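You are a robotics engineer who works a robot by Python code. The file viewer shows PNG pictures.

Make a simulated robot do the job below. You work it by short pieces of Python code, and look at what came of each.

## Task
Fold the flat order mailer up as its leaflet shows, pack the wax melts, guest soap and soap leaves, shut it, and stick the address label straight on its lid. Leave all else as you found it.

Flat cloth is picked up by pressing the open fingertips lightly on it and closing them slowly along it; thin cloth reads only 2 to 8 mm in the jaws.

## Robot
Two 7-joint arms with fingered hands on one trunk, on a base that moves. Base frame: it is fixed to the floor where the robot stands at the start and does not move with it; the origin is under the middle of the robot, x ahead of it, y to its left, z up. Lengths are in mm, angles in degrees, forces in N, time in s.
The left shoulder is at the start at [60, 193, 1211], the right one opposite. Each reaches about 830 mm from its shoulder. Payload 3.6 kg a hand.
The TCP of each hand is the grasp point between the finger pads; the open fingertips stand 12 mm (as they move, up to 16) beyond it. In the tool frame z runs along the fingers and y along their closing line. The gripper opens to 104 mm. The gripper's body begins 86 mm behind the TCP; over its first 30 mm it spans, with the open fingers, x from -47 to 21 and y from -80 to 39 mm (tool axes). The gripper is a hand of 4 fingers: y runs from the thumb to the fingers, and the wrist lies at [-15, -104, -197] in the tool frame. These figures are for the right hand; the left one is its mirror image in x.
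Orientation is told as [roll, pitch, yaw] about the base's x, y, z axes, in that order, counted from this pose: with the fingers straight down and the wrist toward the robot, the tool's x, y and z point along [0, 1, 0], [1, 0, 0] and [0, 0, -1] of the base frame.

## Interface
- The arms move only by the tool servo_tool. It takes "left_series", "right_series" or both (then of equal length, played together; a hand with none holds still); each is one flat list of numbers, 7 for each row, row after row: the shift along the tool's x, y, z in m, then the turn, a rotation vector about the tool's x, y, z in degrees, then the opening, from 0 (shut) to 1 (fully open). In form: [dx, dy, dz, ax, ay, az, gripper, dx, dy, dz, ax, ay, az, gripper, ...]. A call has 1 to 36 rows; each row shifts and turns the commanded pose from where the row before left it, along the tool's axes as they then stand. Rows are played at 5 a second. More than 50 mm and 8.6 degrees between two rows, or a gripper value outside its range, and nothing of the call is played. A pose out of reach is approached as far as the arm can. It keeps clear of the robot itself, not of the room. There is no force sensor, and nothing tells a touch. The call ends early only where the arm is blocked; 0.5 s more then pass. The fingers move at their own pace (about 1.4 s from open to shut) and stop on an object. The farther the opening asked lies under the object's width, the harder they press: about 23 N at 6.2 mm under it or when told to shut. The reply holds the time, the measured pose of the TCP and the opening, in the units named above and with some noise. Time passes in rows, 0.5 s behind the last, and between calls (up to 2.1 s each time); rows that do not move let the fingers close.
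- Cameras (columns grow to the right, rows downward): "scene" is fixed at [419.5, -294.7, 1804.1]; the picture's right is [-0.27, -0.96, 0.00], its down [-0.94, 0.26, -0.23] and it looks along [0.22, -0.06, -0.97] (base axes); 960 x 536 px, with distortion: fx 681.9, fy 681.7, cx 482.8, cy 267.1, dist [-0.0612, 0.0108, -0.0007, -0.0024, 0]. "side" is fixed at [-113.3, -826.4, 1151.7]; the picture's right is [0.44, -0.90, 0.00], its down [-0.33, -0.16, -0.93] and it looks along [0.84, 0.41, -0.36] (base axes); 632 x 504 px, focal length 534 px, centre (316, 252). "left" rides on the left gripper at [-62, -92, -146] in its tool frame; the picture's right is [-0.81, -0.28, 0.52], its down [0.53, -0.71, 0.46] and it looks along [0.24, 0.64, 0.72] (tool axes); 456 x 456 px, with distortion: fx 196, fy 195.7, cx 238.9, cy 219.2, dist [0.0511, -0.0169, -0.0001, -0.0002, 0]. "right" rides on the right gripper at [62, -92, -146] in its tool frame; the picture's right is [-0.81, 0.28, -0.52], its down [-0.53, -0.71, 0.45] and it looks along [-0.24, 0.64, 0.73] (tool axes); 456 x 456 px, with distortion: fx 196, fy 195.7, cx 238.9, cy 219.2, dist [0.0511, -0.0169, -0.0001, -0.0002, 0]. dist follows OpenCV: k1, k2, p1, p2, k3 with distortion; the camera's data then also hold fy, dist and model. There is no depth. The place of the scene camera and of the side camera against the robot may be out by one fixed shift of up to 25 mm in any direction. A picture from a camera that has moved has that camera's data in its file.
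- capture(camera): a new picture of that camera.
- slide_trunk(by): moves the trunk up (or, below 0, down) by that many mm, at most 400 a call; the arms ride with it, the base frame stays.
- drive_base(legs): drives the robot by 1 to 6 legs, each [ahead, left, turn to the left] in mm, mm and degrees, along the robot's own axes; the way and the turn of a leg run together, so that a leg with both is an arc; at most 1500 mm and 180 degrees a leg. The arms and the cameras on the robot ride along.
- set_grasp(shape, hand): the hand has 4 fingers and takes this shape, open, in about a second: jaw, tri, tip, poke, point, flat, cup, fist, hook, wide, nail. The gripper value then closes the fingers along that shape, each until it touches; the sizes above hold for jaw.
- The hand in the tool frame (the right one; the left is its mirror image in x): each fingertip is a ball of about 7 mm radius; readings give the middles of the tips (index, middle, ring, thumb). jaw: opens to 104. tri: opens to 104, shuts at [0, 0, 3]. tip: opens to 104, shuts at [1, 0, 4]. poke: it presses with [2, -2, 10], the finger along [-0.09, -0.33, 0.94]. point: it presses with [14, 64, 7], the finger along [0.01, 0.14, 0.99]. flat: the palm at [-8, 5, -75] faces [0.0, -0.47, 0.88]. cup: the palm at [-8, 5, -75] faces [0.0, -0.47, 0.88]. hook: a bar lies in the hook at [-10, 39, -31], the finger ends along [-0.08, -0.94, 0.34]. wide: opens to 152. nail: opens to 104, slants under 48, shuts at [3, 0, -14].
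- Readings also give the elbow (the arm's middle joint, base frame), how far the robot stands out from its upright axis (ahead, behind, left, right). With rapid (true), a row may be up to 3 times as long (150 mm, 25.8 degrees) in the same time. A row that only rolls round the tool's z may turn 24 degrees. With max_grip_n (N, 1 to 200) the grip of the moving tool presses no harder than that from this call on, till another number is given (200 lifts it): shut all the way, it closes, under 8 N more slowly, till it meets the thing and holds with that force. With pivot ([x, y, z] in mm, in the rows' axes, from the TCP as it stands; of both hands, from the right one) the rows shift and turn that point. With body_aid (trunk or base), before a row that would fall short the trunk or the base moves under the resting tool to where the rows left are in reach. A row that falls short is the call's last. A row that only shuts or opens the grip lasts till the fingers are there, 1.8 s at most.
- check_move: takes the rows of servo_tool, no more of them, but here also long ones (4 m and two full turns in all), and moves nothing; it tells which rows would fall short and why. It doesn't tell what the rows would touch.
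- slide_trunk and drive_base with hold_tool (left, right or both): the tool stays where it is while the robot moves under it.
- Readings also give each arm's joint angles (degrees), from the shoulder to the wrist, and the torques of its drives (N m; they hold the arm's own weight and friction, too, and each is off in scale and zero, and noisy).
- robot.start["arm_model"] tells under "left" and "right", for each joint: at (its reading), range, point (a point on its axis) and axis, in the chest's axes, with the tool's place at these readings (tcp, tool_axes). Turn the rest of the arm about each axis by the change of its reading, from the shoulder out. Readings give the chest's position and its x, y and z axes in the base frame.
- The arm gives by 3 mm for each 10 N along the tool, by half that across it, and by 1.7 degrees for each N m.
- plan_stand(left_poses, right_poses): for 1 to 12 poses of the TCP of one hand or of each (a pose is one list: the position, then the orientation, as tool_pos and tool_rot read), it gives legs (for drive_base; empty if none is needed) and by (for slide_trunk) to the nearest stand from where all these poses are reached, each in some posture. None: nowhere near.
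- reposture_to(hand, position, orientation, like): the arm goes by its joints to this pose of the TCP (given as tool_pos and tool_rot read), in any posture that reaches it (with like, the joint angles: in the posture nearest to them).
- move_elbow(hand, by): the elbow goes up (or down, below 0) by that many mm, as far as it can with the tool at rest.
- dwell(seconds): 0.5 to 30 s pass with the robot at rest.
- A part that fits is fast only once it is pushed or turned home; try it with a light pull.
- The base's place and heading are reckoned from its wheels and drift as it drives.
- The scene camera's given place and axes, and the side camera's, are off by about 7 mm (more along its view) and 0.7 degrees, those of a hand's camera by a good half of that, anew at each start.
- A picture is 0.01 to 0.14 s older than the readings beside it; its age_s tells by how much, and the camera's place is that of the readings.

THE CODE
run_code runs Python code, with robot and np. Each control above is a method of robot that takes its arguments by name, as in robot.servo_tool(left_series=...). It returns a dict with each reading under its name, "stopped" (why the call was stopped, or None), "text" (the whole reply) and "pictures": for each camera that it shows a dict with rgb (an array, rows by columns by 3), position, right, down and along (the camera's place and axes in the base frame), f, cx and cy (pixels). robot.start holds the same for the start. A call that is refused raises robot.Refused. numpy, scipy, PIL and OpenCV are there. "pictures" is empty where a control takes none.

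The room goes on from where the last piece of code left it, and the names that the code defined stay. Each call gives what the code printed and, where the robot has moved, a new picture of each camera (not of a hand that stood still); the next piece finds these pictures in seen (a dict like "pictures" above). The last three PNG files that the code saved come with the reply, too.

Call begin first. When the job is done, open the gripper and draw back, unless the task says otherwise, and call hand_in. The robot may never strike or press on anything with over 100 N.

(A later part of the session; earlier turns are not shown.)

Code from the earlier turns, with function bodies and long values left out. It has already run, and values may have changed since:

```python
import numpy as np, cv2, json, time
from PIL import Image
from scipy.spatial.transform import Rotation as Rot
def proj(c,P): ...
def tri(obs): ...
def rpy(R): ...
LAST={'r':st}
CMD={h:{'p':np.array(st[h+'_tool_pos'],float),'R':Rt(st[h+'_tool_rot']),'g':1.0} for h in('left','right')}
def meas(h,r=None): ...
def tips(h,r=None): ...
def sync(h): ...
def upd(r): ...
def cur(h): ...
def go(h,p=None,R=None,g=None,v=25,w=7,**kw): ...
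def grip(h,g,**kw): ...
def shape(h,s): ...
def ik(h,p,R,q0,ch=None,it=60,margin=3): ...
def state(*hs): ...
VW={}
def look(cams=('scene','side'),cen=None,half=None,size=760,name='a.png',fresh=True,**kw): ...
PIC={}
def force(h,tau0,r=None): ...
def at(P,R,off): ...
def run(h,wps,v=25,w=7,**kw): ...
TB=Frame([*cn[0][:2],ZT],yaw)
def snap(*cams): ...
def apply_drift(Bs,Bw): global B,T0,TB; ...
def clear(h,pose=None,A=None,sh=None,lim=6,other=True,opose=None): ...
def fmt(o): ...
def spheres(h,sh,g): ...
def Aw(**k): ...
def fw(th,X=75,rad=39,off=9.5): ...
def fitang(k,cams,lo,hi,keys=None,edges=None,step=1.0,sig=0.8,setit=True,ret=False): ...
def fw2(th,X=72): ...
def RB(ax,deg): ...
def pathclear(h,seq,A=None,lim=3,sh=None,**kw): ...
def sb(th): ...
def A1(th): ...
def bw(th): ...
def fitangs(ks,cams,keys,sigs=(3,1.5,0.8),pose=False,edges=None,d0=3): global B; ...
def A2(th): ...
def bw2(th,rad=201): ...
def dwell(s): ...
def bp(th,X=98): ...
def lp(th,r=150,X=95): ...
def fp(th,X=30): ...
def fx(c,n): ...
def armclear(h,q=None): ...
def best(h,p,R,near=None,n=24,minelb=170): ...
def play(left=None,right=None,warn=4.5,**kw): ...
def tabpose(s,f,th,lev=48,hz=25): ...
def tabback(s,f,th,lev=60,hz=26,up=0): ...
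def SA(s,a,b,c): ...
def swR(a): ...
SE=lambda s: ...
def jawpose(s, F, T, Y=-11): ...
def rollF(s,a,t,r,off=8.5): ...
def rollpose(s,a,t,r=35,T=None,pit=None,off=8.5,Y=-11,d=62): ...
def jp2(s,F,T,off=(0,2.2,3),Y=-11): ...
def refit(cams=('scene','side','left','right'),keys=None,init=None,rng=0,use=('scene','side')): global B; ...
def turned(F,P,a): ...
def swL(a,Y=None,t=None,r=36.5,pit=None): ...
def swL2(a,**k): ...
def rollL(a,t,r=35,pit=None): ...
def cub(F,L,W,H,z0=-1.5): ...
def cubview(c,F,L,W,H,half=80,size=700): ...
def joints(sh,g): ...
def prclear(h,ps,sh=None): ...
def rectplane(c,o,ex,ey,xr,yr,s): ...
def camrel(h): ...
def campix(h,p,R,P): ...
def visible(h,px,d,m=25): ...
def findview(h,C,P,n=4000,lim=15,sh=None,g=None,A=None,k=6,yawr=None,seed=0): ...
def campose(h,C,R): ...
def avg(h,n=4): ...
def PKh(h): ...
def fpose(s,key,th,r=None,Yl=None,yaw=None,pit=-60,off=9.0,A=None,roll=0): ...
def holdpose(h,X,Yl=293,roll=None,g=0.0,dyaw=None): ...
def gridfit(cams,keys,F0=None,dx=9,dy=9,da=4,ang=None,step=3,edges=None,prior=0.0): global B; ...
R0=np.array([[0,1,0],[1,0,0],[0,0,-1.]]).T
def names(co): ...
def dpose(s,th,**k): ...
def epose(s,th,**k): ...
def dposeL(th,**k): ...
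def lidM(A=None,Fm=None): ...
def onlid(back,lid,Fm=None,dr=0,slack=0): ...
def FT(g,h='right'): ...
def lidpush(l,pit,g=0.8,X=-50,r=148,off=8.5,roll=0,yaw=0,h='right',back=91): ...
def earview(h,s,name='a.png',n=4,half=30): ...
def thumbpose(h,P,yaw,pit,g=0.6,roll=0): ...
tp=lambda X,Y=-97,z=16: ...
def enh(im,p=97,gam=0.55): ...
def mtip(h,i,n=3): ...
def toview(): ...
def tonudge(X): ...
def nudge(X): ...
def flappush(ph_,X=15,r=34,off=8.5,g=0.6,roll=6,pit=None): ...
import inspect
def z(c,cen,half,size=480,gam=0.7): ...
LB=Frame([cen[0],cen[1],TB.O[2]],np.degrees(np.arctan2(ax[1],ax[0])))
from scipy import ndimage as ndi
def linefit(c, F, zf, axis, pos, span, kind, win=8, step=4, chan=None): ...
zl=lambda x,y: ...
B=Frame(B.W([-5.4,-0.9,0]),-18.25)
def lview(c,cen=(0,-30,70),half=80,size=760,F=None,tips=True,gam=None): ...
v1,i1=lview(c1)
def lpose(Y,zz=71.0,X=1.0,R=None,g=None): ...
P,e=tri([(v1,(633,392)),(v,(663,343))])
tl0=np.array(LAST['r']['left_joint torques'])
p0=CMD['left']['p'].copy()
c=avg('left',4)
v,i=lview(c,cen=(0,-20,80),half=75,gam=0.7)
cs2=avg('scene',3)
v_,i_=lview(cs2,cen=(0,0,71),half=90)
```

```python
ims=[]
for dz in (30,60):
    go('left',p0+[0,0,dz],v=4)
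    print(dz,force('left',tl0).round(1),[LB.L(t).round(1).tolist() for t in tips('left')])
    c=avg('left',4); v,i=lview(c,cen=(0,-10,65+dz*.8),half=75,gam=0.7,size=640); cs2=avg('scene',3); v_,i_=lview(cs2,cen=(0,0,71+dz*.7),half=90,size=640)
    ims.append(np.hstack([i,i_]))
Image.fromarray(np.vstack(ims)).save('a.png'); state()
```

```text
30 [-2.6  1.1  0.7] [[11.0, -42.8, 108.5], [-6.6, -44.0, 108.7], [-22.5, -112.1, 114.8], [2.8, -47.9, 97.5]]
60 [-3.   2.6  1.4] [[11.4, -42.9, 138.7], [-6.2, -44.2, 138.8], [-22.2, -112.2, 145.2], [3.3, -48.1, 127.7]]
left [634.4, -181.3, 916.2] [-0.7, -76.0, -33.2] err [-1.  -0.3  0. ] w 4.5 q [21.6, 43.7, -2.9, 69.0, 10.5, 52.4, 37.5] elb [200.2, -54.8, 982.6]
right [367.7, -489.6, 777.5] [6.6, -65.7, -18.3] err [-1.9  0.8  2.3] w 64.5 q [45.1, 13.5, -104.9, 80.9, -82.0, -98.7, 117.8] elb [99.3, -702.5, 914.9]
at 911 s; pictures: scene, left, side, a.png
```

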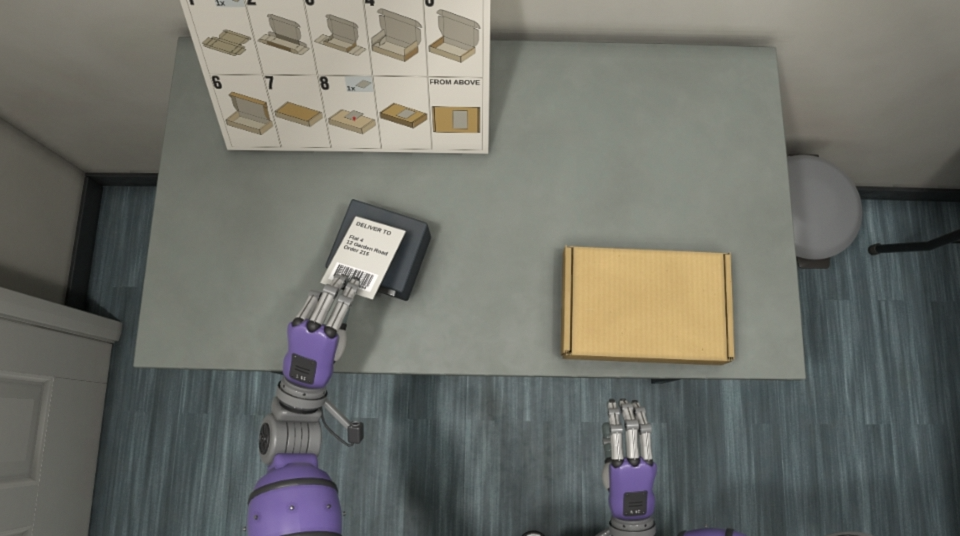

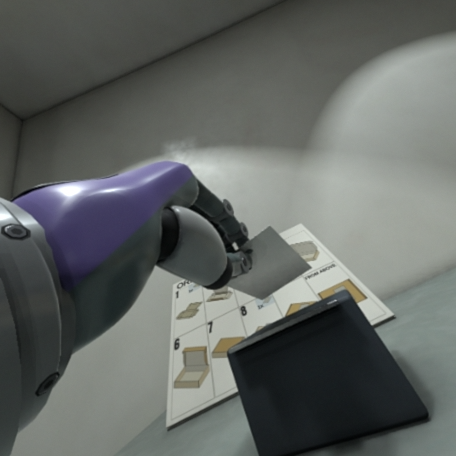

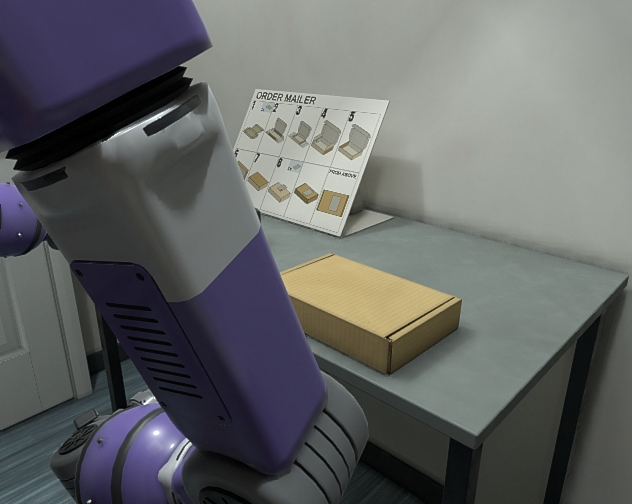

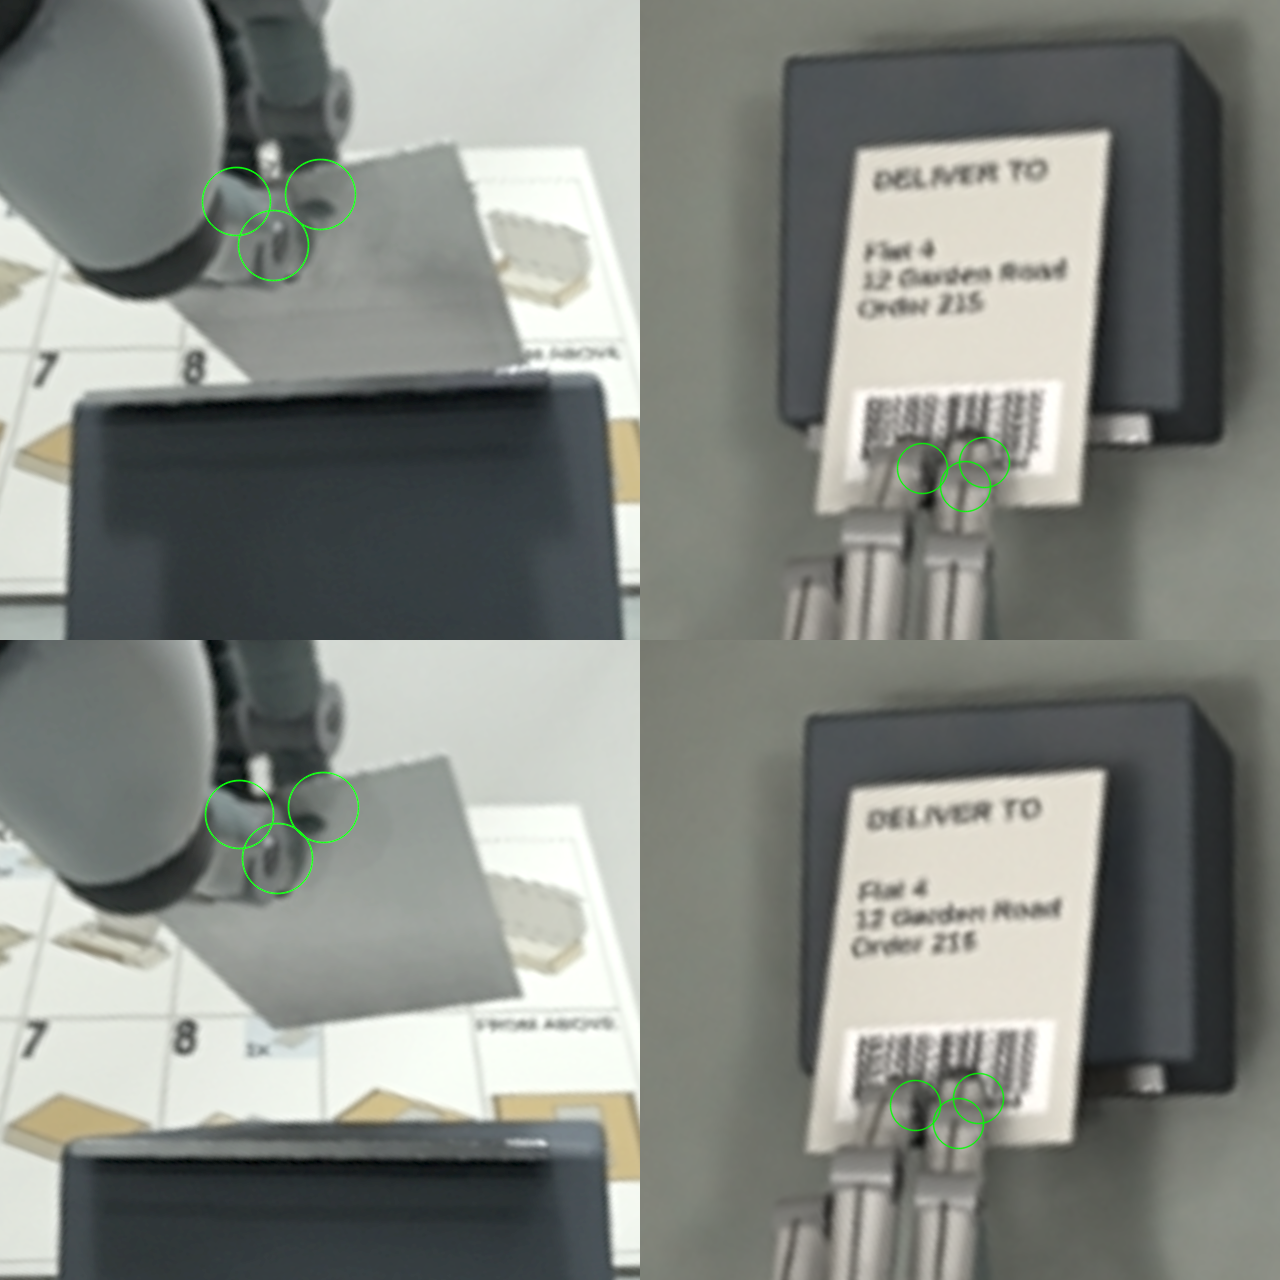

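```python
from scipy.optimize import least_squares
LW,LH=77.0,115.0
LC=np.array([[-1,-1,0],[1,-1,0],[1,1,0],[-1,1,0]])*[LW/2,LH/2,0]   # FL FR BR BL
def labfit(obs,p_,R_):
    def f(x):
        Rr=Rot.from_rotvec(x[3:6]).as_matrix()@R_; W=p_+x[:3]+LC@Rr.T; out=[]
        for c,d,sh in obs:
            for k,uv in d.items():
                Pw=W[k]+(np.r_[x[6:8],0] if sh else 0); dist=np.linalg.norm(Pw-c['position'])
                out+=list((proj(c,Pw)[0]-np.array(uv))*dist/c['f'])
        return np.r_[out,x[6:8]*0.15]
    o=least_squares(f,np.zeros(8)); x=o.x
    return p_+x[:3],Rot.from_rotvec(x[3:6]).as_matrix()@R_,x[6:8],np.abs(o.fun).max()
def labrep(pl,Rl,F):
    M=F.M.T@Rl
    return 'centre %s yaw %.2f tilt %.1f roll %.1f'%(F.L(pl).round(1),np.degrees(np.arctan2(M[1,0],M[0,0])),-np.degrees(np.arcsin(M[2,1])),np.degrees(np.arcsin(M[2,0])))
pl,Rl,sh,e=labfit([(v,{1:(447,115),2:(524,356),3:(274,390)},0),(v_,{0:(166,512),1:(434,503),2:(467,128),3:(211,148)},1)],LB.W([0,0,120]),LB.M)
print(labrep(pl,Rl,LB),LB.M.T@np.r_[sh,0],e); print(LB.L(pl+LC@Rl.T).round(1))
pt,Rt=meas('left')[:2]
LABp=Rt.T@(pl-pt); LABR=Rt.T@Rl; print(LABp.round(1)); print(LABR.round(3))
```

```text
centre [  1.5  -0.6 121.7] yaw -0.06 tilt 16.7 roll 5.2 [ 0.1 -0.4  0. ] 0.3049370715653102
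[[-38.3 -55.6 134.7]
 [ 38.3 -55.7 141.7]
 [ 41.4  54.4 108.6]
 [-35.2  54.5 101.7]]
[ 1.1  0.4 48.8]
[[-1.  -0.   0.1]
 [ 0.1 -0.   1. ]
 [-0.   1.   0.1]]
at 911 s; pictures: none, as the robot has not moved
```

```python
TX,TY=20.5,0.0
def lidz(Y): return 47.6+(78-Y)/160*2.0
def laypose(tilt=16.0,gap=1.0,dx=0,dy=0,dyaw=0,roll=0):
    Rl=B.M@Rot.from_euler('z',dyaw,degrees=True).as_matrix()@Rot.from_euler('x',-tilt,degrees=True).as_matrix()@Rot.from_euler('y',-roll,degrees=True).as_matrix()
    far=B.W([TX+dx,TY+LH/2+dy,lidz(TY+LH/2)+gap]); pl=far-Rl@[0,LH/2,0]
    Rt=Rl@LABR.T; return (pl-Rt@LABp,Rt,0.0)
ps=laypose(); print(B.L(ps[0]).round(1),rpy(ps[1]),clear('left',ps,other=False,lim=20),clear('left',(ps[0],ps[1],0.12),other=False,lim=20))
print(PKh('right'))
for d in ((0,0),(70,0),(120,0),(120,40),(170,40)):
    dv=TB.M@np.array([d[0],d[1],0.])
    s=best('left',ps[0]-dv,ps[1],near=np.array([30,30,-20,70,10,50,10]))
    print(d,'L',[np.round(x).tolist() for x in s[:3]])
    for yaw,pit in ((90,0),(60,-15)):
        R=B.R(yaw,pit,0); p=at([TX,50,50],R,PKh('right'))
        s=best('right',p-dv,R); print('   R',yaw,pit,[np.round(x).tolist() for x in s[:2]])
```

```text
[ 22.8 -45.4  75.4] [ 21.  -75.9 -38.4] {('front', 'thumb.0'): 16.2, ('front', 'thumb.1'): 16.0, ('lid', 'thumb.0'): 13.3, ('lid', 'thumb.1'): 12.0, ('lid', 'thumb.2'): 12.3, ('lid', 'thumb.tip'): 11.4, ('flap', 'thumb.0'): 13.2, ('flap', 'thumb.1'): 13.0} {('front', 'thumb.0'): 14.4, ('front', 'thumb.1'): 10.1, ('front', 'thumb.2'): 18.9, ('lid', 'thumb.0'): 12.3, ('lid', 'thumb.1'): 5.9, ('lid', 'thumb.2'): 5.5, ('lid', 'thumb.tip'): 4.8, ('flap', 'thumb.0'): 11.7, ('flap', 'thumb.1'): 7.7, ('flap', 'thumb.2'): 18.4}
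[2.1 3.9 3.9]
(0, 0) L [[20.0, -0.0, -40.0, 81.0, 41.0, 51.0, -54.0], [18.0, -3.0, -35.0, 81.0, 34.0, 48.0, -50.0], [18.0, -4.0, -34.0, 81.0, 33.0, 48.0, -49.0]]
Traceback (most recent call last):
  File "code185", line 14, in <module>
    R=B.R(yaw,pit,0); p=at([TX,50,50],R,PKh('right'))
  File "code13", line 9, in R
    def R(s,yaw=0,pitch=0,roll=0): return Rt([roll,pitch,yaw+s.yaw])
                                          ~~^^^^^^^^^^^^^^^^^^^^^^^^
TypeError: 'numpy.ndarray' object is not callable
at 911 s; pictures: none, as the robot has not moved
```

```python
import linecache, types, dis
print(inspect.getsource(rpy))
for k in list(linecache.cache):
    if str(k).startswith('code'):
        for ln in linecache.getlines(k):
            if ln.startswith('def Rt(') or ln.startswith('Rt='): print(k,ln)
mine={'z','v','i','c','sh','e','pl','Rl','pt','cs','cl','cr','cd','LB','LW','LH','LC','RL','Q','P','N','C','r_','TX','TY','ps','s','p0','ax','cen','pk','Rk','zl','a0','Rt','rgb','b','a','im','ims','ql','qq','Ps','v1','v2','i1','i2','c1','c2','v_','i_','dz','dv','d','Y','rr','c_','n','zz','pit','yaw','A','g','p','q','R','r','f','k','ln','os','dis','types','ndi','uv1','uvL','obsL','tl0','lpose','lview','linefit','labfit','labrep','lidz','laypose'}
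def gl(co):
    out={x.argval for x in dis.get_instructions(co) if x.opname=='LOAD_GLOBAL'}
    for cc in co.co_consts:
        if isinstance(cc,types.CodeType): out|=gl(cc)
    return out
for nm,fn in list(globals().items()):
    if isinstance(fn,types.FunctionType) and fn.__code__.co_filename.startswith('code'):
        hit=gl(fn.__code__)&mine
        if hit: print(nm,fn.__code__.co_filename,hit)
```

```text
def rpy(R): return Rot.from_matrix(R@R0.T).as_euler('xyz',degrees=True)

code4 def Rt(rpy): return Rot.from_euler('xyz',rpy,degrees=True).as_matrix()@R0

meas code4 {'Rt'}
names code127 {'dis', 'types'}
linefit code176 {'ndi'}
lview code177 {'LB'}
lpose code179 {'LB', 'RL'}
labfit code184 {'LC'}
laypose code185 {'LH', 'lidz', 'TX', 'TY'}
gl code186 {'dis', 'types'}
at 911 s; pictures: none, as the robot has not moved
```

```python
def Rt(rpy): return Rot.from_euler('xyz',rpy,degrees=True).as_matrix()@R0
print(rpy(Rt([10,20,30])),meas('left')[0])
for d in ((0,0),(70,0),(120,0),(120,40),(170,40)):
    dv=TB.M@np.array([d[0],d[1],0.])
    s=best('left',ps[0]-dv,ps[1],near=np.array([30,30,-20,70,10,50,10]))
    print(d,'L',[np.round(x).tolist() for x in s[:3]])
    for yaw,pit in ((90,0),(60,-15)):
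        R=B.R(yaw,pit,0); p=at([TX,50,50],R,PKh('right'))
        s=best('right',p-dv,R); print('   R',yaw,pit,[np.round(x).tolist() for x in s[:2]])
print([l for l in LAST['r']['text'].split('\n') if 'stand' in l or 'base' in l][:3])
```

```text
[10. 20. 30.] [ 634.4 -181.3  916.2]
(0, 0) L [[20.0, -0.0, -40.0, 81.0, 41.0, 51.0, -54.0], [18.0, -3.0, -35.0, 81.0, 34.0, 48.0, -50.0], [18.0, -4.0, -34.0, 81.0, 33.0, 48.0, -49.0]]
   R 90 0 [[90.0, 20.0, -74.0, 54.0, 100.0, -63.0, -66.0], [82.0, 16.0, -55.0, 54.0, -96.0, 72.0, 114.0]]
   R 60 -15 [[69.0, 31.0, -55.0, 81.0, 76.0, -42.0, -31.0], [67.0, 29.0, -51.0, 81.0, 73.0, -45.0, -32.0]]
(70, 0) L [[20.0, 12.0, -41.0, 88.0, 51.0, 52.0, -54.0], [16.0, 7.0, -33.0, 88.0, 40.0, 46.0, -47.0], [15.0, 5.0, -31.0, 88.0, 36.0, 45.0, -45.0]]
   R 90 0 [[99.0, 11.0, -95.0, 48.0, 118.0, -53.0, -66.0], [91.0, 10.0, -77.0, 48.0, 100.0, -60.0, -62.0]]
   R 60 -15 [[69.0, 21.0, -54.0, 78.0, 64.0, -44.0, -23.0], [69.0, 21.0, -54.0, 78.0, 64.0, -44.0, -24.0]]
(120, 0) L [[15.0, 14.0, -31.0, 91.0, 43.0, 46.0, -44.0], [14.0, 12.0, -28.0, 92.0, 38.0, 44.0, -41.0], [13.0, 9.0, -25.0, 91.0, 33.0, 43.0, -37.0]]
   R 90 0 [[95.0, 2.0, -86.0, 39.0, 108.0, -56.0, -64.0], [92.0, 1.0, -76.0, 39.0, 98.0, -60.0, -63.0]]
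   R 60 -15 [[71.0, 15.0, -58.0, 74.0, 59.0, -42.0, -19.0], [69.0, 13.0, -54.0, 74.0, 58.0, -44.0, -20.0]]
(120, 40) L [[9.0, 15.0, -31.0, 96.0, 41.0, 48.0, -44.0], [8.0, 13.0, -29.0, 96.0, 37.0, 46.0, -42.0], [5.0, 8.0, -22.0, 96.0, 26.0, 43.0, -34.0]]
   R 90 0 [[91.0, 10.0, -81.0, 60.0, 94.0, -55.0, -49.0], [86.0, 9.0, -72.0, 60.0, 87.0, -60.0, -49.0]]
   R 60 -15 [[64.0, 16.0, -53.0, 86.0, 50.0, -47.0, -13.0], [63.0, 16.0, -52.0, 85.0, 50.0, -48.0, -13.0]]
(170, 40) L [[8.0, 22.0, -29.0, 98.0, 44.0, 49.0, -41.0], [6.0, 19.0, -25.0, 98.0, 39.0, 47.0, -37.0], [4.0, 14.0, -19.0, 98.0, 29.0, 43.0, -30.0]]
   R 90 0 [[89.0, 1.0, -76.0, 51.0, 89.0, -57.0, -49.0], [88.0, 0.0, -73.0, 51.0, 87.0, -58.0, -49.0]]
   R 60 -15 [[66.0, 9.0, -55.0, 80.0, 45.0, -46.0, -9.0], [65.0, 9.0, -55.0, 80.0, 45.0, -47.0, -10.0]]
['stands out: [550.0, 260.0, 559.0, 308.0]']
at 911 s; pictures: none, as the robot has not moved
```

```python
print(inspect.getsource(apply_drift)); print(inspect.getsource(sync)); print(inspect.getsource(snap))
go('left',p0+[0,0,85],v=8)
Rr=B.R(20,-40,0); pr=B.W([150,-150,190])
print(ik('right',pr,Rr,LAST['r']['right_joint angles']))
run('right',[(B.W([20,-190,60]),None,None),(B.W([100,-180,170]),B.R(5,-50,0),None),(pr,Rr,None)],v=35,w=8)
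state()
```

```text
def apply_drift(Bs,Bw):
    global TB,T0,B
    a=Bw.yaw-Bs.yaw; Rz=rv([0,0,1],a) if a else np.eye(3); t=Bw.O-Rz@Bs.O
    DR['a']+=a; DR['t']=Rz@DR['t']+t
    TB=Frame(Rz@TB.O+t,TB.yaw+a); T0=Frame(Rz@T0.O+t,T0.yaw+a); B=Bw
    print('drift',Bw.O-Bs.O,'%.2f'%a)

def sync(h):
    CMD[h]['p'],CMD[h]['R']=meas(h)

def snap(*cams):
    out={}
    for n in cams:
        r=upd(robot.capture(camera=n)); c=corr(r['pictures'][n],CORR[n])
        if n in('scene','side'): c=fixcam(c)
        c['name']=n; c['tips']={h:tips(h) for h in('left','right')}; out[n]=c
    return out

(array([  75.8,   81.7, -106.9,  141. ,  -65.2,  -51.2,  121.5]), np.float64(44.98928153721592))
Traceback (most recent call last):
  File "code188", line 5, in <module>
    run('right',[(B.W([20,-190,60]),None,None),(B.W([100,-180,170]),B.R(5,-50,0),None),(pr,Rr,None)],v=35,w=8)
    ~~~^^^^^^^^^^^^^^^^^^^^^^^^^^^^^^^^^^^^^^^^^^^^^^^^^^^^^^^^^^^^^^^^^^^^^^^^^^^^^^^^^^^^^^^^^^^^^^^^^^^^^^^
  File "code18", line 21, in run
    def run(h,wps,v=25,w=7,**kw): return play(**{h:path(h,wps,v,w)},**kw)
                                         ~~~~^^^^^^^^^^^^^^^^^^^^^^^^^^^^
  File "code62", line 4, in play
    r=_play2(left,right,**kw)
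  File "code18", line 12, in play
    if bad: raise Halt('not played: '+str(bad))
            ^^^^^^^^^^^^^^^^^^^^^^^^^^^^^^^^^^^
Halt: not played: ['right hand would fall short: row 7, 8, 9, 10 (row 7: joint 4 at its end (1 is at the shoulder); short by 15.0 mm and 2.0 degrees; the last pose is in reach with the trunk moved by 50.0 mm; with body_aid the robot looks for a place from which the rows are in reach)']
at 912 s; pictures: scene, left, side
```

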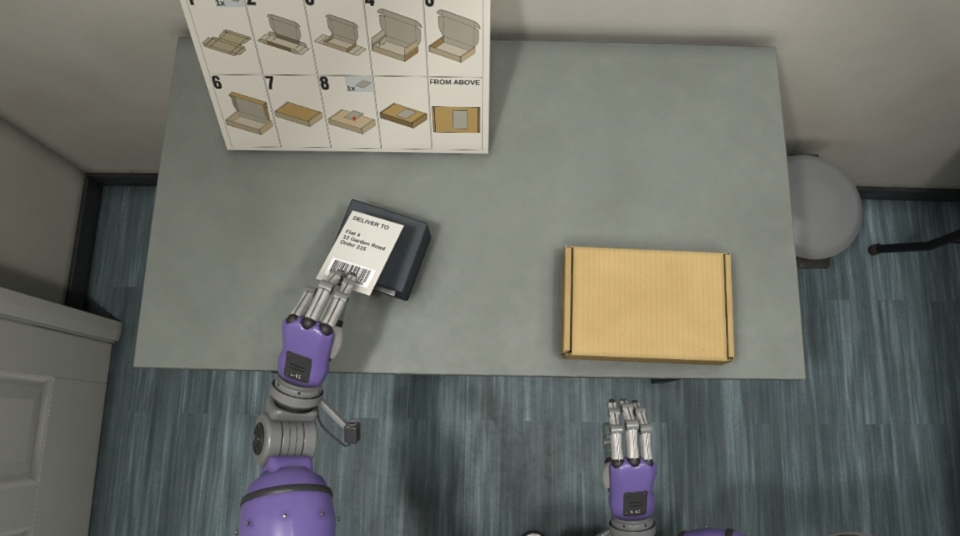

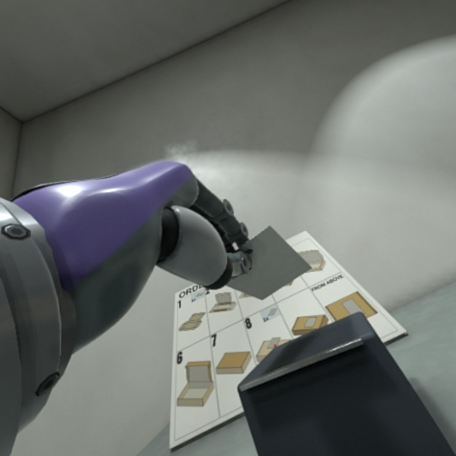

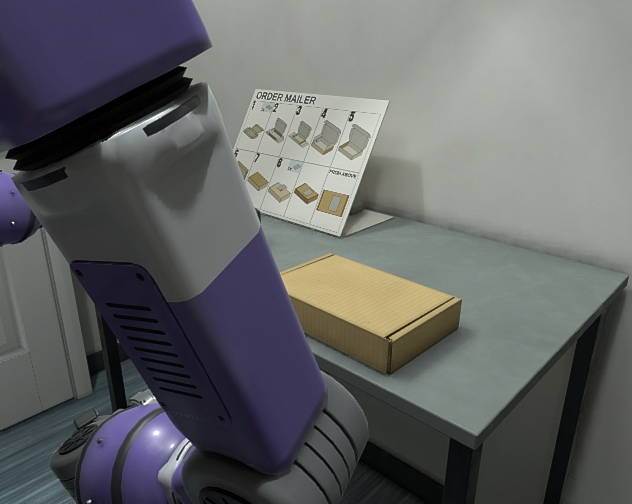

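```python
wps=[(B.W([-30,-165,70]),B.R(0,-60,3),None),(B.W([0,-140,150]),B.R(10,-50,0),None),(B.W([40,-40,190]),B.R(30,-35,0),None),(B.W([60,30,190]),B.R(60,-15,0),None)]
q=LAST['r']['right_joint angles']
for w_ in wps:
    q,e=ik('right',w_[0],w_[1],q); print(q.round(),round(e,1),clear('right',(w_[0],w_[1],0.6),lim=25))
run('right',wps,v=35,w=8)
shape('right','poke'); grip('right',0.0)
state()
```

```text
[  48.   20. -102.  106.  -77.  -99.   98.] 0.0 {}
[ 58.  33. -96. 134. -58. -92.  84.] 0.2 {}
[ 84.  55. -86. 133.  -7. -51.  80.] 0.1 {}
[ 142.   35. -144.   99.   19.    9.   84.] 0.3 {}
left [635.0, -180.9, 939.8] [-0.6, -76.1, -33.3] err [-0.4  0.1 -1.4] w 3.1 q [19.1, 45.8, -0.4, 75.2, 12.0, 48.0, 37.9] elb [188.6, -44.1, 985.5]
right [524.6, -649.3, 974.4] [0.3, -14.9, 41.6] err [-0.1 -0.   1.3] w 0.0 q [83.6, 45.1, -59.0, 99.2, 81.8, -49.8, -15.0] elb [160.6, -882.0, 1093.2]
at 919 s; pictures: scene, right, side
```

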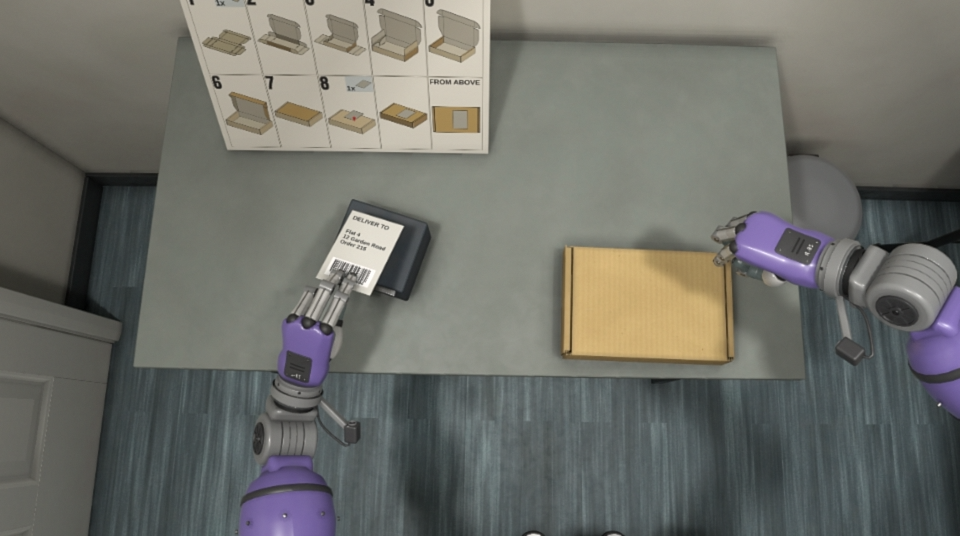

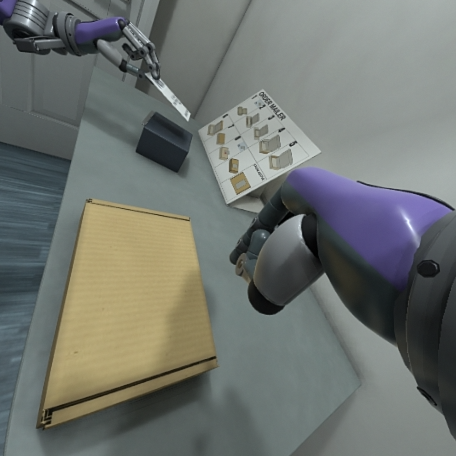

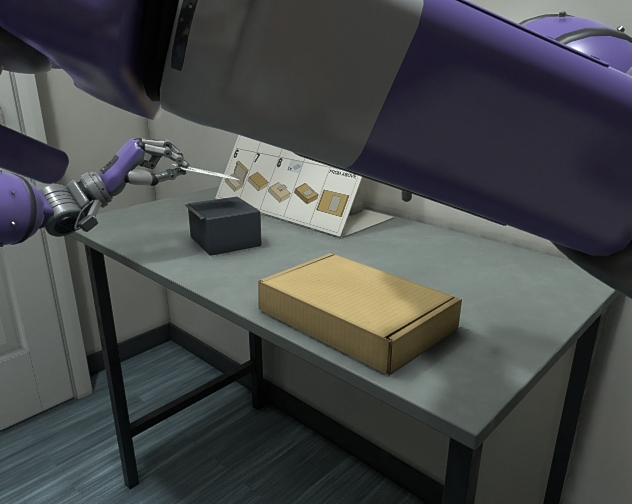

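```python
cA=avg('left',3)
r=upd(robot.drive_base(legs=[[0,-100,0]])); print(r['stopped'])
sync('left'); sync('right'); CMD['left']['g']=0.0; CMD['right']['g']=0.0
cB=avg('left',3)
cr_=lambda c_: cv2.resize(c_['rgb'][205:315,205:325],None,fx=5,fy=5,interpolation=cv2.INTER_CUBIC)
Image.fromarray(np.hstack([cr_(c),cr_(cA),cr_(cB)])).save('a.png')
state()
```

```text
None
left [609.0, -277.9, 940.3] [-0.8, -76.1, -33.1] err [0. 0. 0.] w 3.1 q [19.1, 45.8, -0.4, 75.2, 12.0, 48.0, 37.9] elb [164.5, -141.7, 986.3]
right [496.2, -745.5, 974.4] [0.3, -15.0, 41.5] err [0. 0. 0.] w 0.0 q [83.6, 45.1, -59.0, 99.2, 81.8, -49.8, -14.9] elb [130.3, -977.7, 1092.9]
at 920 s; pictures: scene, right, left, side, a.png
```

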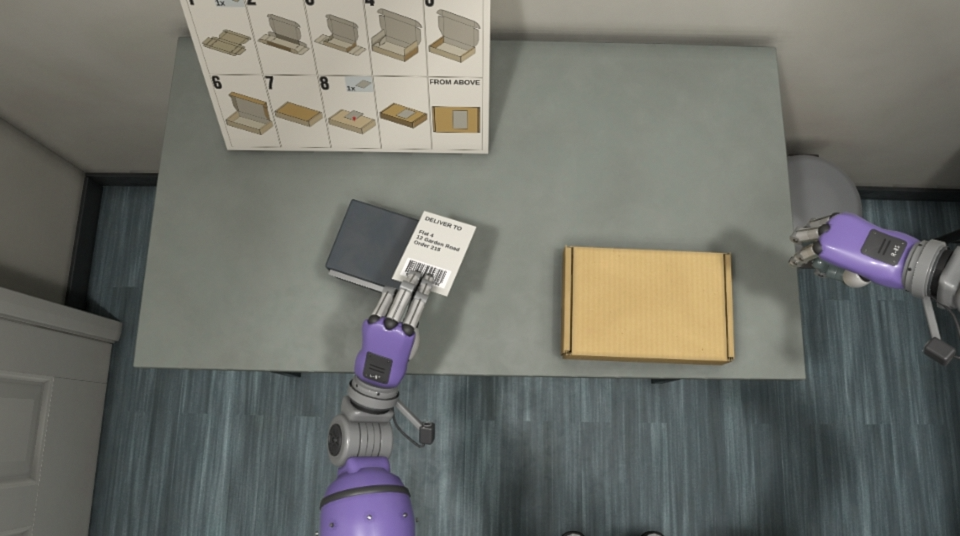

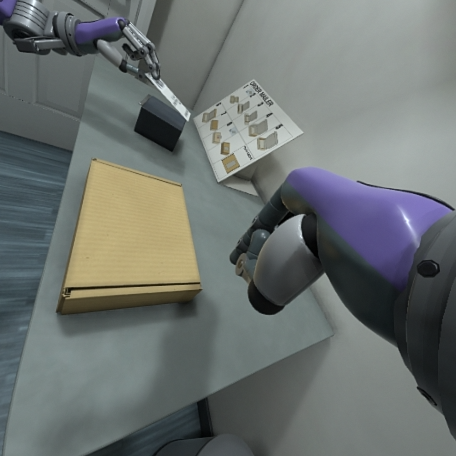

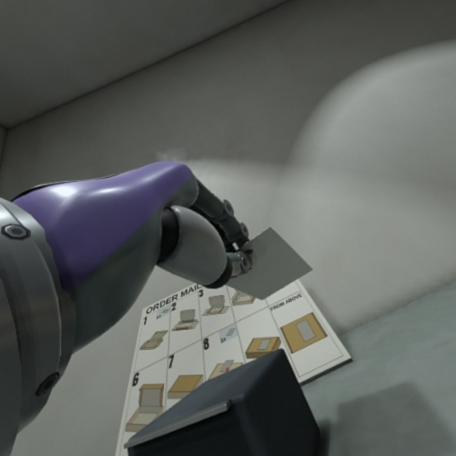

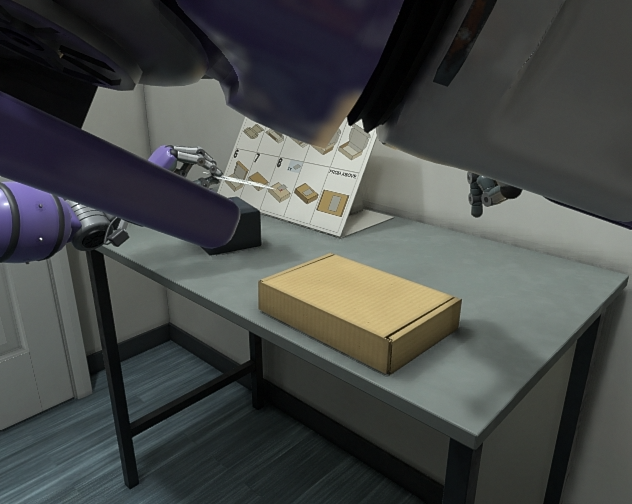

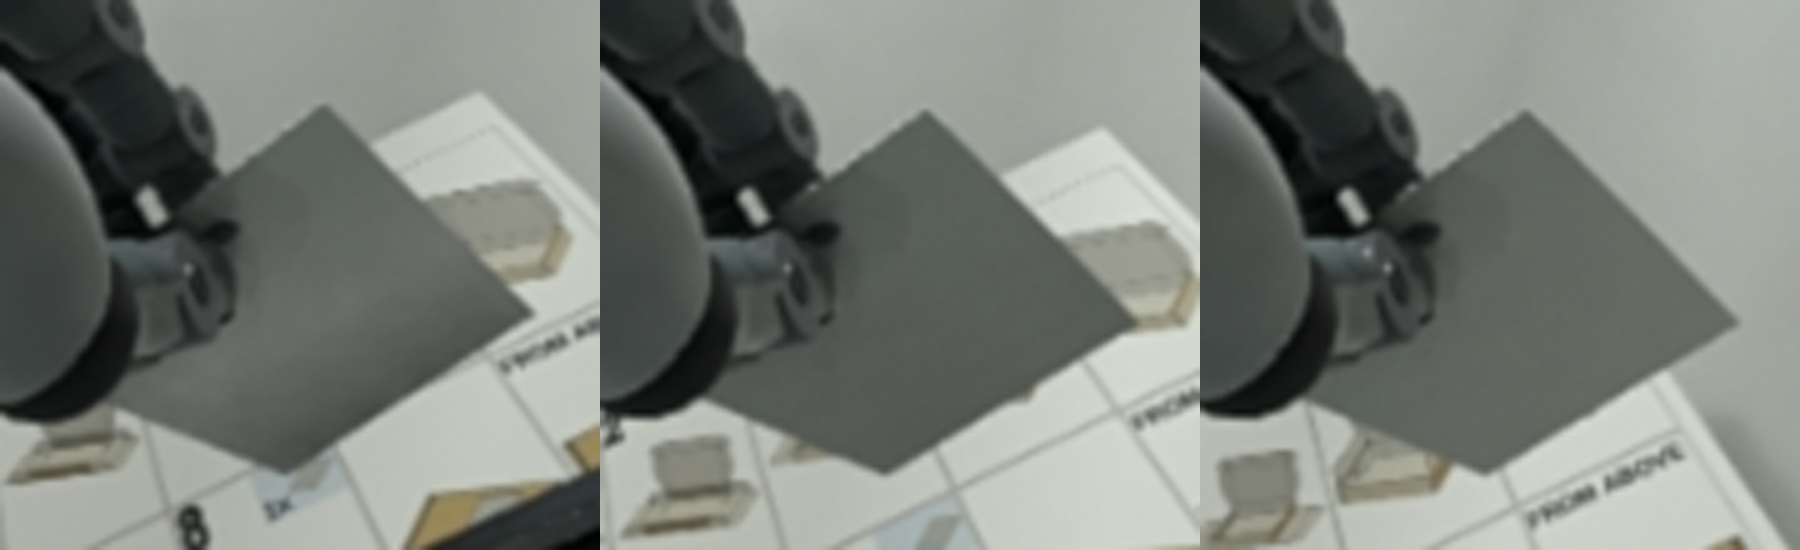

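```python
ps=laypose(gap=35)
hi=laypose(gap=75)
q=LAST['r']['left_joint angles']
a_=cur('left')
for t in np.linspace(0,1,6):
    p=a_[0]+(hi[0]-a_[0])*t; R=a_[1]@Rot.from_rotvec(Rot.from_matrix(a_[1].T@hi[1]).as_rotvec()*t).as_matrix()
    q,e=ik('left',p,R,q); print(q.round(),round(e,1),clear('left',(p,R,0),sh='jaw',lim=25),prclear('left',(p,R,0),sh='jaw'),armclear('left',q))
run('left',[hi],v=25,w=4)
run('left',[ps],v=10,w=4)
Rr=B.R(75,-5,0); pr=at([60,75,130],Rr,[2,-2,10]); print(ik('right',pr,Rr,LAST['r']['right_joint angles']))
run('right',[(pr,Rr)],v=25,w=6)
look(('scene','left','right','side'),cen=[0,0,50],half=150,size=640,only=['lid','flap','outR','outL','strR','strL'])
state()
```

```text
[20. 46. -1. 75. 12. 48. 38.] 0.0 {} ('thumb.tip', 77.8) {'printer': 141.0, 'leaflet': 394.0, 'table': 89.0, 'wall': 614.0}
[13. 37.  2. 90. 12. 37. 27.] 0.0 {} ('ring.tip', 108.9) {'printer': 154.0, 'leaflet': 407.0, 'table': 97.0, 'wall': 627.0}
[ 10.  27.   2. 101.   9.  28.  17.] 0.5 {} ('ring.tip', 161.6) {'printer': 181.0, 'leaflet': 420.0, 'table': 106.0, 'wall': 640.0}
[  9.  15.  -1. 108.   5.  23.   7.] 0.3 {} ('ring.tip', 222.6) {'printer': 229.0, 'leaflet': 438.0, 'table': 114.0, 'wall': 652.0}
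[  7.   2.  -6. 110.  -1.  22.  -3.] 0.3 {} ('ring.tip', 286.9) {'printer': 289.0, 'leaflet': 468.0, 'table': 123.0, 'wall': 664.0}
[  5. -10. -11. 108.  -6.  24. -13.] 0.3 {} ('ring.tip', 352.9) {'printer': 355.0, 'leaflet': 506.0, 'table': 131.0, 'wall': 674.0}
(array([ 92.3,  17.5, -65.6,  63.8,  87.7, -60.1, -38.1]), np.float64(0.08961141061751268))
left [462.3, -591.5, 893.2] [21.0, -75.7, -38.6] err [-2.5 -1.2  0.7] w 2.6 q [18.3, 18.6, -39.3, 99.8, 58.2, 47.0, -59.3] elb [105.8, -268.9, 904.2]
right [568.0, -663.6, 922.1] [0.0, -4.7, 57.0] err [-1.7 -0.1 -1.1] w 0.0 q [91.7, 17.0, -64.6, 63.9, 86.4, -60.9, -38.1] elb [241.7, -867.8, 1095.8]
at 927 s; pictures: scene, right, left, side, a.png
```

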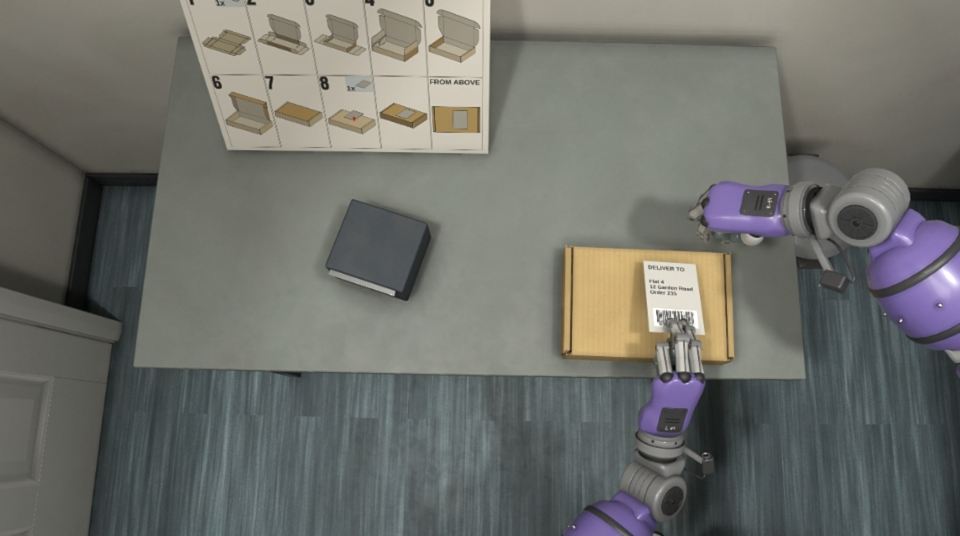

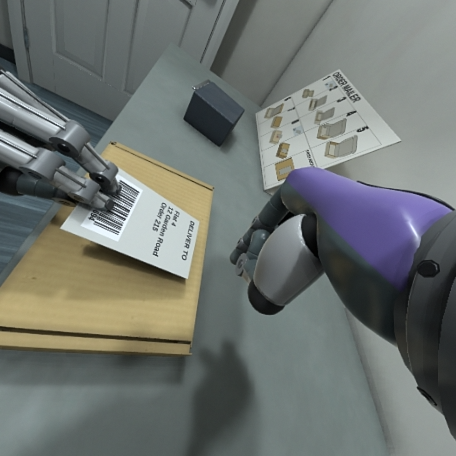

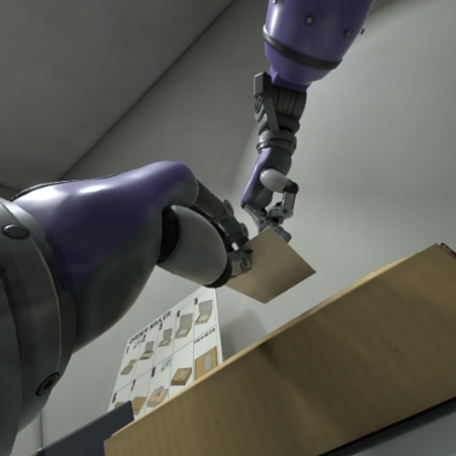

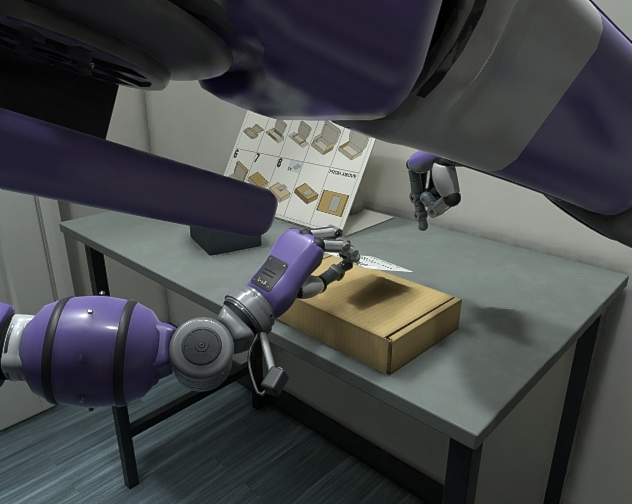

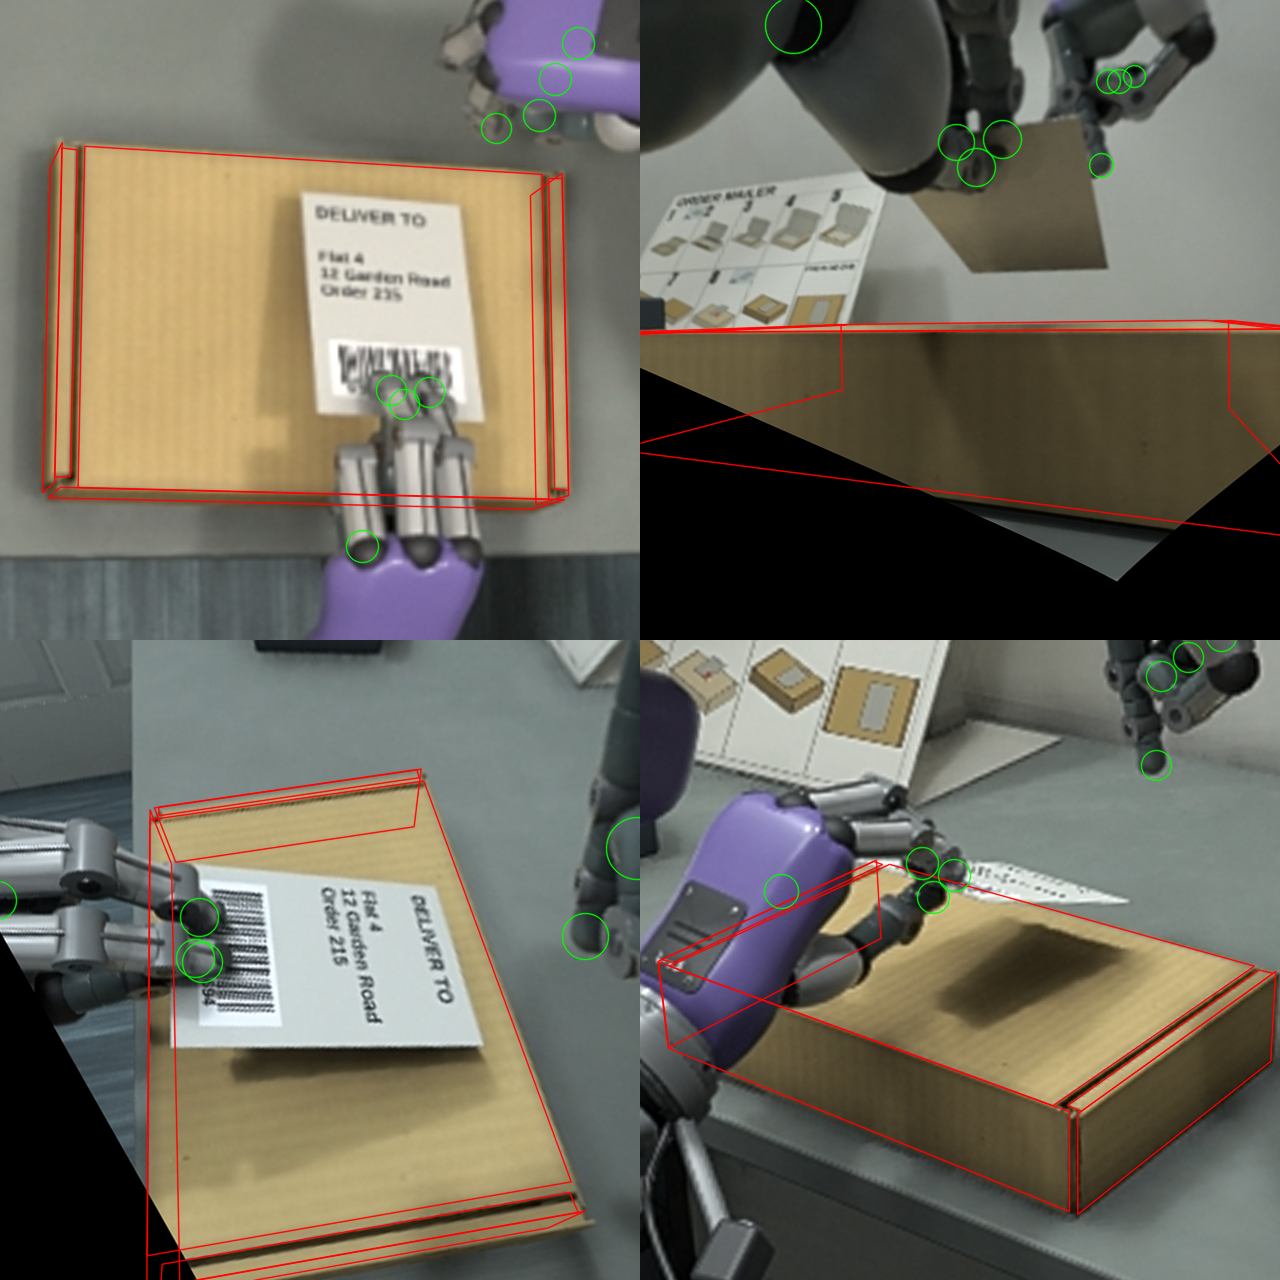

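```python
def edge_meas(c,P0,P1,win=2.5,n=14,lo=0.06,hi_=0.94,kind='edge',chan=None,thr=2.0):
    # returns measured image points near the projected segment
    img=c['rgb'].astype(float); im=ndi.gaussian_filter(img,(0.5,0.5,0)); out=[]
    for t in np.linspace(lo,hi_,n):
        P=P0+(P1-P0)*t; q=proj(c,np.array([P,P+(P1-P0)*0.01])); d=q[1]-q[0]; d/=np.linalg.norm(d); nn=np.array([-d[1],d[0]])
        if not(4<q[0,0]<img.shape[1]-5 and 4<q[0,1]<img.shape[0]-5): continue
        s_=np.arange(-win-1,win+1,0.05); pr_=0
        for du in (-1.5,-0.75,0,0.75,1.5):
            xy=q[0]+s_[:,None]*nn+du*d
            pr_=pr_+np.stack([ndi.map_coordinates(im[...,k_],[xy[:,1],xy[:,0]],order=3,prefilter=False) for k_ in range(3)],1)/5
        if kind=='dark': sc=-pr_.mean(1); sc=sc-np.linspace(sc[0],sc[-1],len(sc))
        else:
            gr=np.gradient(pr_,0.05,axis=0); sc=np.linalg.norm(gr,axis=1)
        m=np.abs(s_)<=win; j=np.argmax(np.where(m,sc,-1e9))
        if sc[j]>thr and abs(s_[j])<win-0.06: out.append((t,q[0]+s_[j]*nn))
    return out
def camadj(c,x):
    Rr=Rot.from_rotvec(np.radians(x[3:])).as_matrix(); d=dict(c); d['position']=np.array(c['position'])+x[:3]
    for k_ in('right','down','along'): d[k_]=Rr@np.array(c[k_])
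    return d
def seg_res(c,P0,P1,ms):
    if not ms: return np.zeros(0)
    t=np.array([m[0] for m in ms]); uv=np.array([m[1] for m in ms]); P=P0+(P1-P0)*t[:,None]
    q=proj(c,P); q2=proj(c,P+(P1-P0)*0.01); d=q2-q; d/=np.linalg.norm(d,axis=1)[:,None]
    return (uv-q)[:,1]*d[:,0]-(uv-q)[:,0]*d[:,1]
YB,YF=78.7,-81.8
def boxsegs(zb=47.6,zf=49.6):
    S={'back':([-110,YB,zb],[110,YB,zb],'edge'),'front':([-110,YF,zf],[110,YF,zf],'edge'),
       'slitL':([-113.8,-72,47.5],[-113.8,72,47.5],'dark'),'slitR':([113.8,-72,47.5],[113.8,72,47.5],'dark'),
       'topR':([123.8,-74,47.5],[123.8,74,47.5],'edge'),'topL':([-123.8,-74,47.5],[-123.8,74,47.5],'edge'),
       'botR':([123.8,-74,-0.7],[123.8,74,-0.7],'edge')}
    return {k_:(B.W(a),B.W(b),kd) for k_,(a,b,kd) in S.items()}
def camfit(c,keys,sp=3.0,sr=0.4,wins=(5,2.5,1.5)):
    S=boxsegs(); x=np.zeros(6)
    for win in wins:
        ca=camadj(c,x); M={k_:edge_meas(ca,S[k_][0],S[k_][1],win,kind=S[k_][2],n=20) for k_ in keys}
        f=lambda y:np.r_[np.concatenate([seg_res(camadj(c,y),S[k_][0],S[k_][1],M[k_]) for k_ in keys])/0.4,y[:3]/sp,y[3:]/sr]
        x=least_squares(f,x,loss='soft_l1').x
    ca=camadj(c,x)
    print(c['name'],'adj',(B.M.T@x[:3]).round(1),(B.M.T@x[3:]).round(2),{k_:(len(M[k_]),round(float(np.median(seg_res(ca,S[k_][0],S[k_][1],M[k_]))),2)) for k_ in keys if M[k_]})
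    return ca
for n in ('scene','left','right','side'): avg(n,6)
CA={}
CA['scene']=camfit(PIC['scene'],['back','front','slitL','slitR','topR','topL'],wins=(2,1.5))
CA['right']=camfit(PIC['right'],['back','front','slitL','slitR','topR'])
CA['side']=camfit(PIC['side'],['back','front','slitR','topR','botR'],wins=(2.5,1.5))
pl,Rl,sh,e=labfit([(VW['scene'],{0:(317,413),1:(484,422),2:(461,205),3:(302,192)},0),(VW['left'],{1:(439,118),2:(468,269),3:(332,272)},1),(VW['right'],{1:(171,406),2:(483,406),3:(434,245)},1),(VW['side'],{2:(489,262)},0)],B.W([20,0,100]),B.M)
print(labrep(pl,Rl,B),B.M.T@np.r_[sh,0],e); print(B.L(pl+LC@Rl.T).round(1))
```

```text
scene adj [-0.8  0.4  0.4] [-0.  -0.1  0. ] {'back': (20, -0.03), 'front': (15, 0.04), 'slitL': (20, 0.06), 'slitR': (20, 0.14), 'topR': (20, -0.14), 'topL': (20, -0.07)}
right adj [-3.  -2.4  1.3] [ 0.3 -0.   0. ] {'back': (20, 0.07), 'front': (14, -0.12), 'slitL': (20, -0.02), 'slitR': (20, -0.06), 'topR': (19, 0.09)}
side adj [0.2 0.4 2.5] [-0.  -0.1  0. ] {'back': (17, -0.1), 'front': (18, 0.0), 'slitR': (20, -0.1), 'topR': (20, 0.25), 'botR': (20, -0.15)}
centre [21.8 -0.3 95.2] yaw -1.31 tilt 19.5 roll -1.4 [2.6 0.8 0. ] 1.6785233491159985
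[[-17.5 -53.6 115.3]
 [ 59.5 -55.4 113.5]
 [ 61.1  53.   75.1]
 [-15.9  54.7  76.9]]
at 927 s; pictures: none, as the robot has not moved
```

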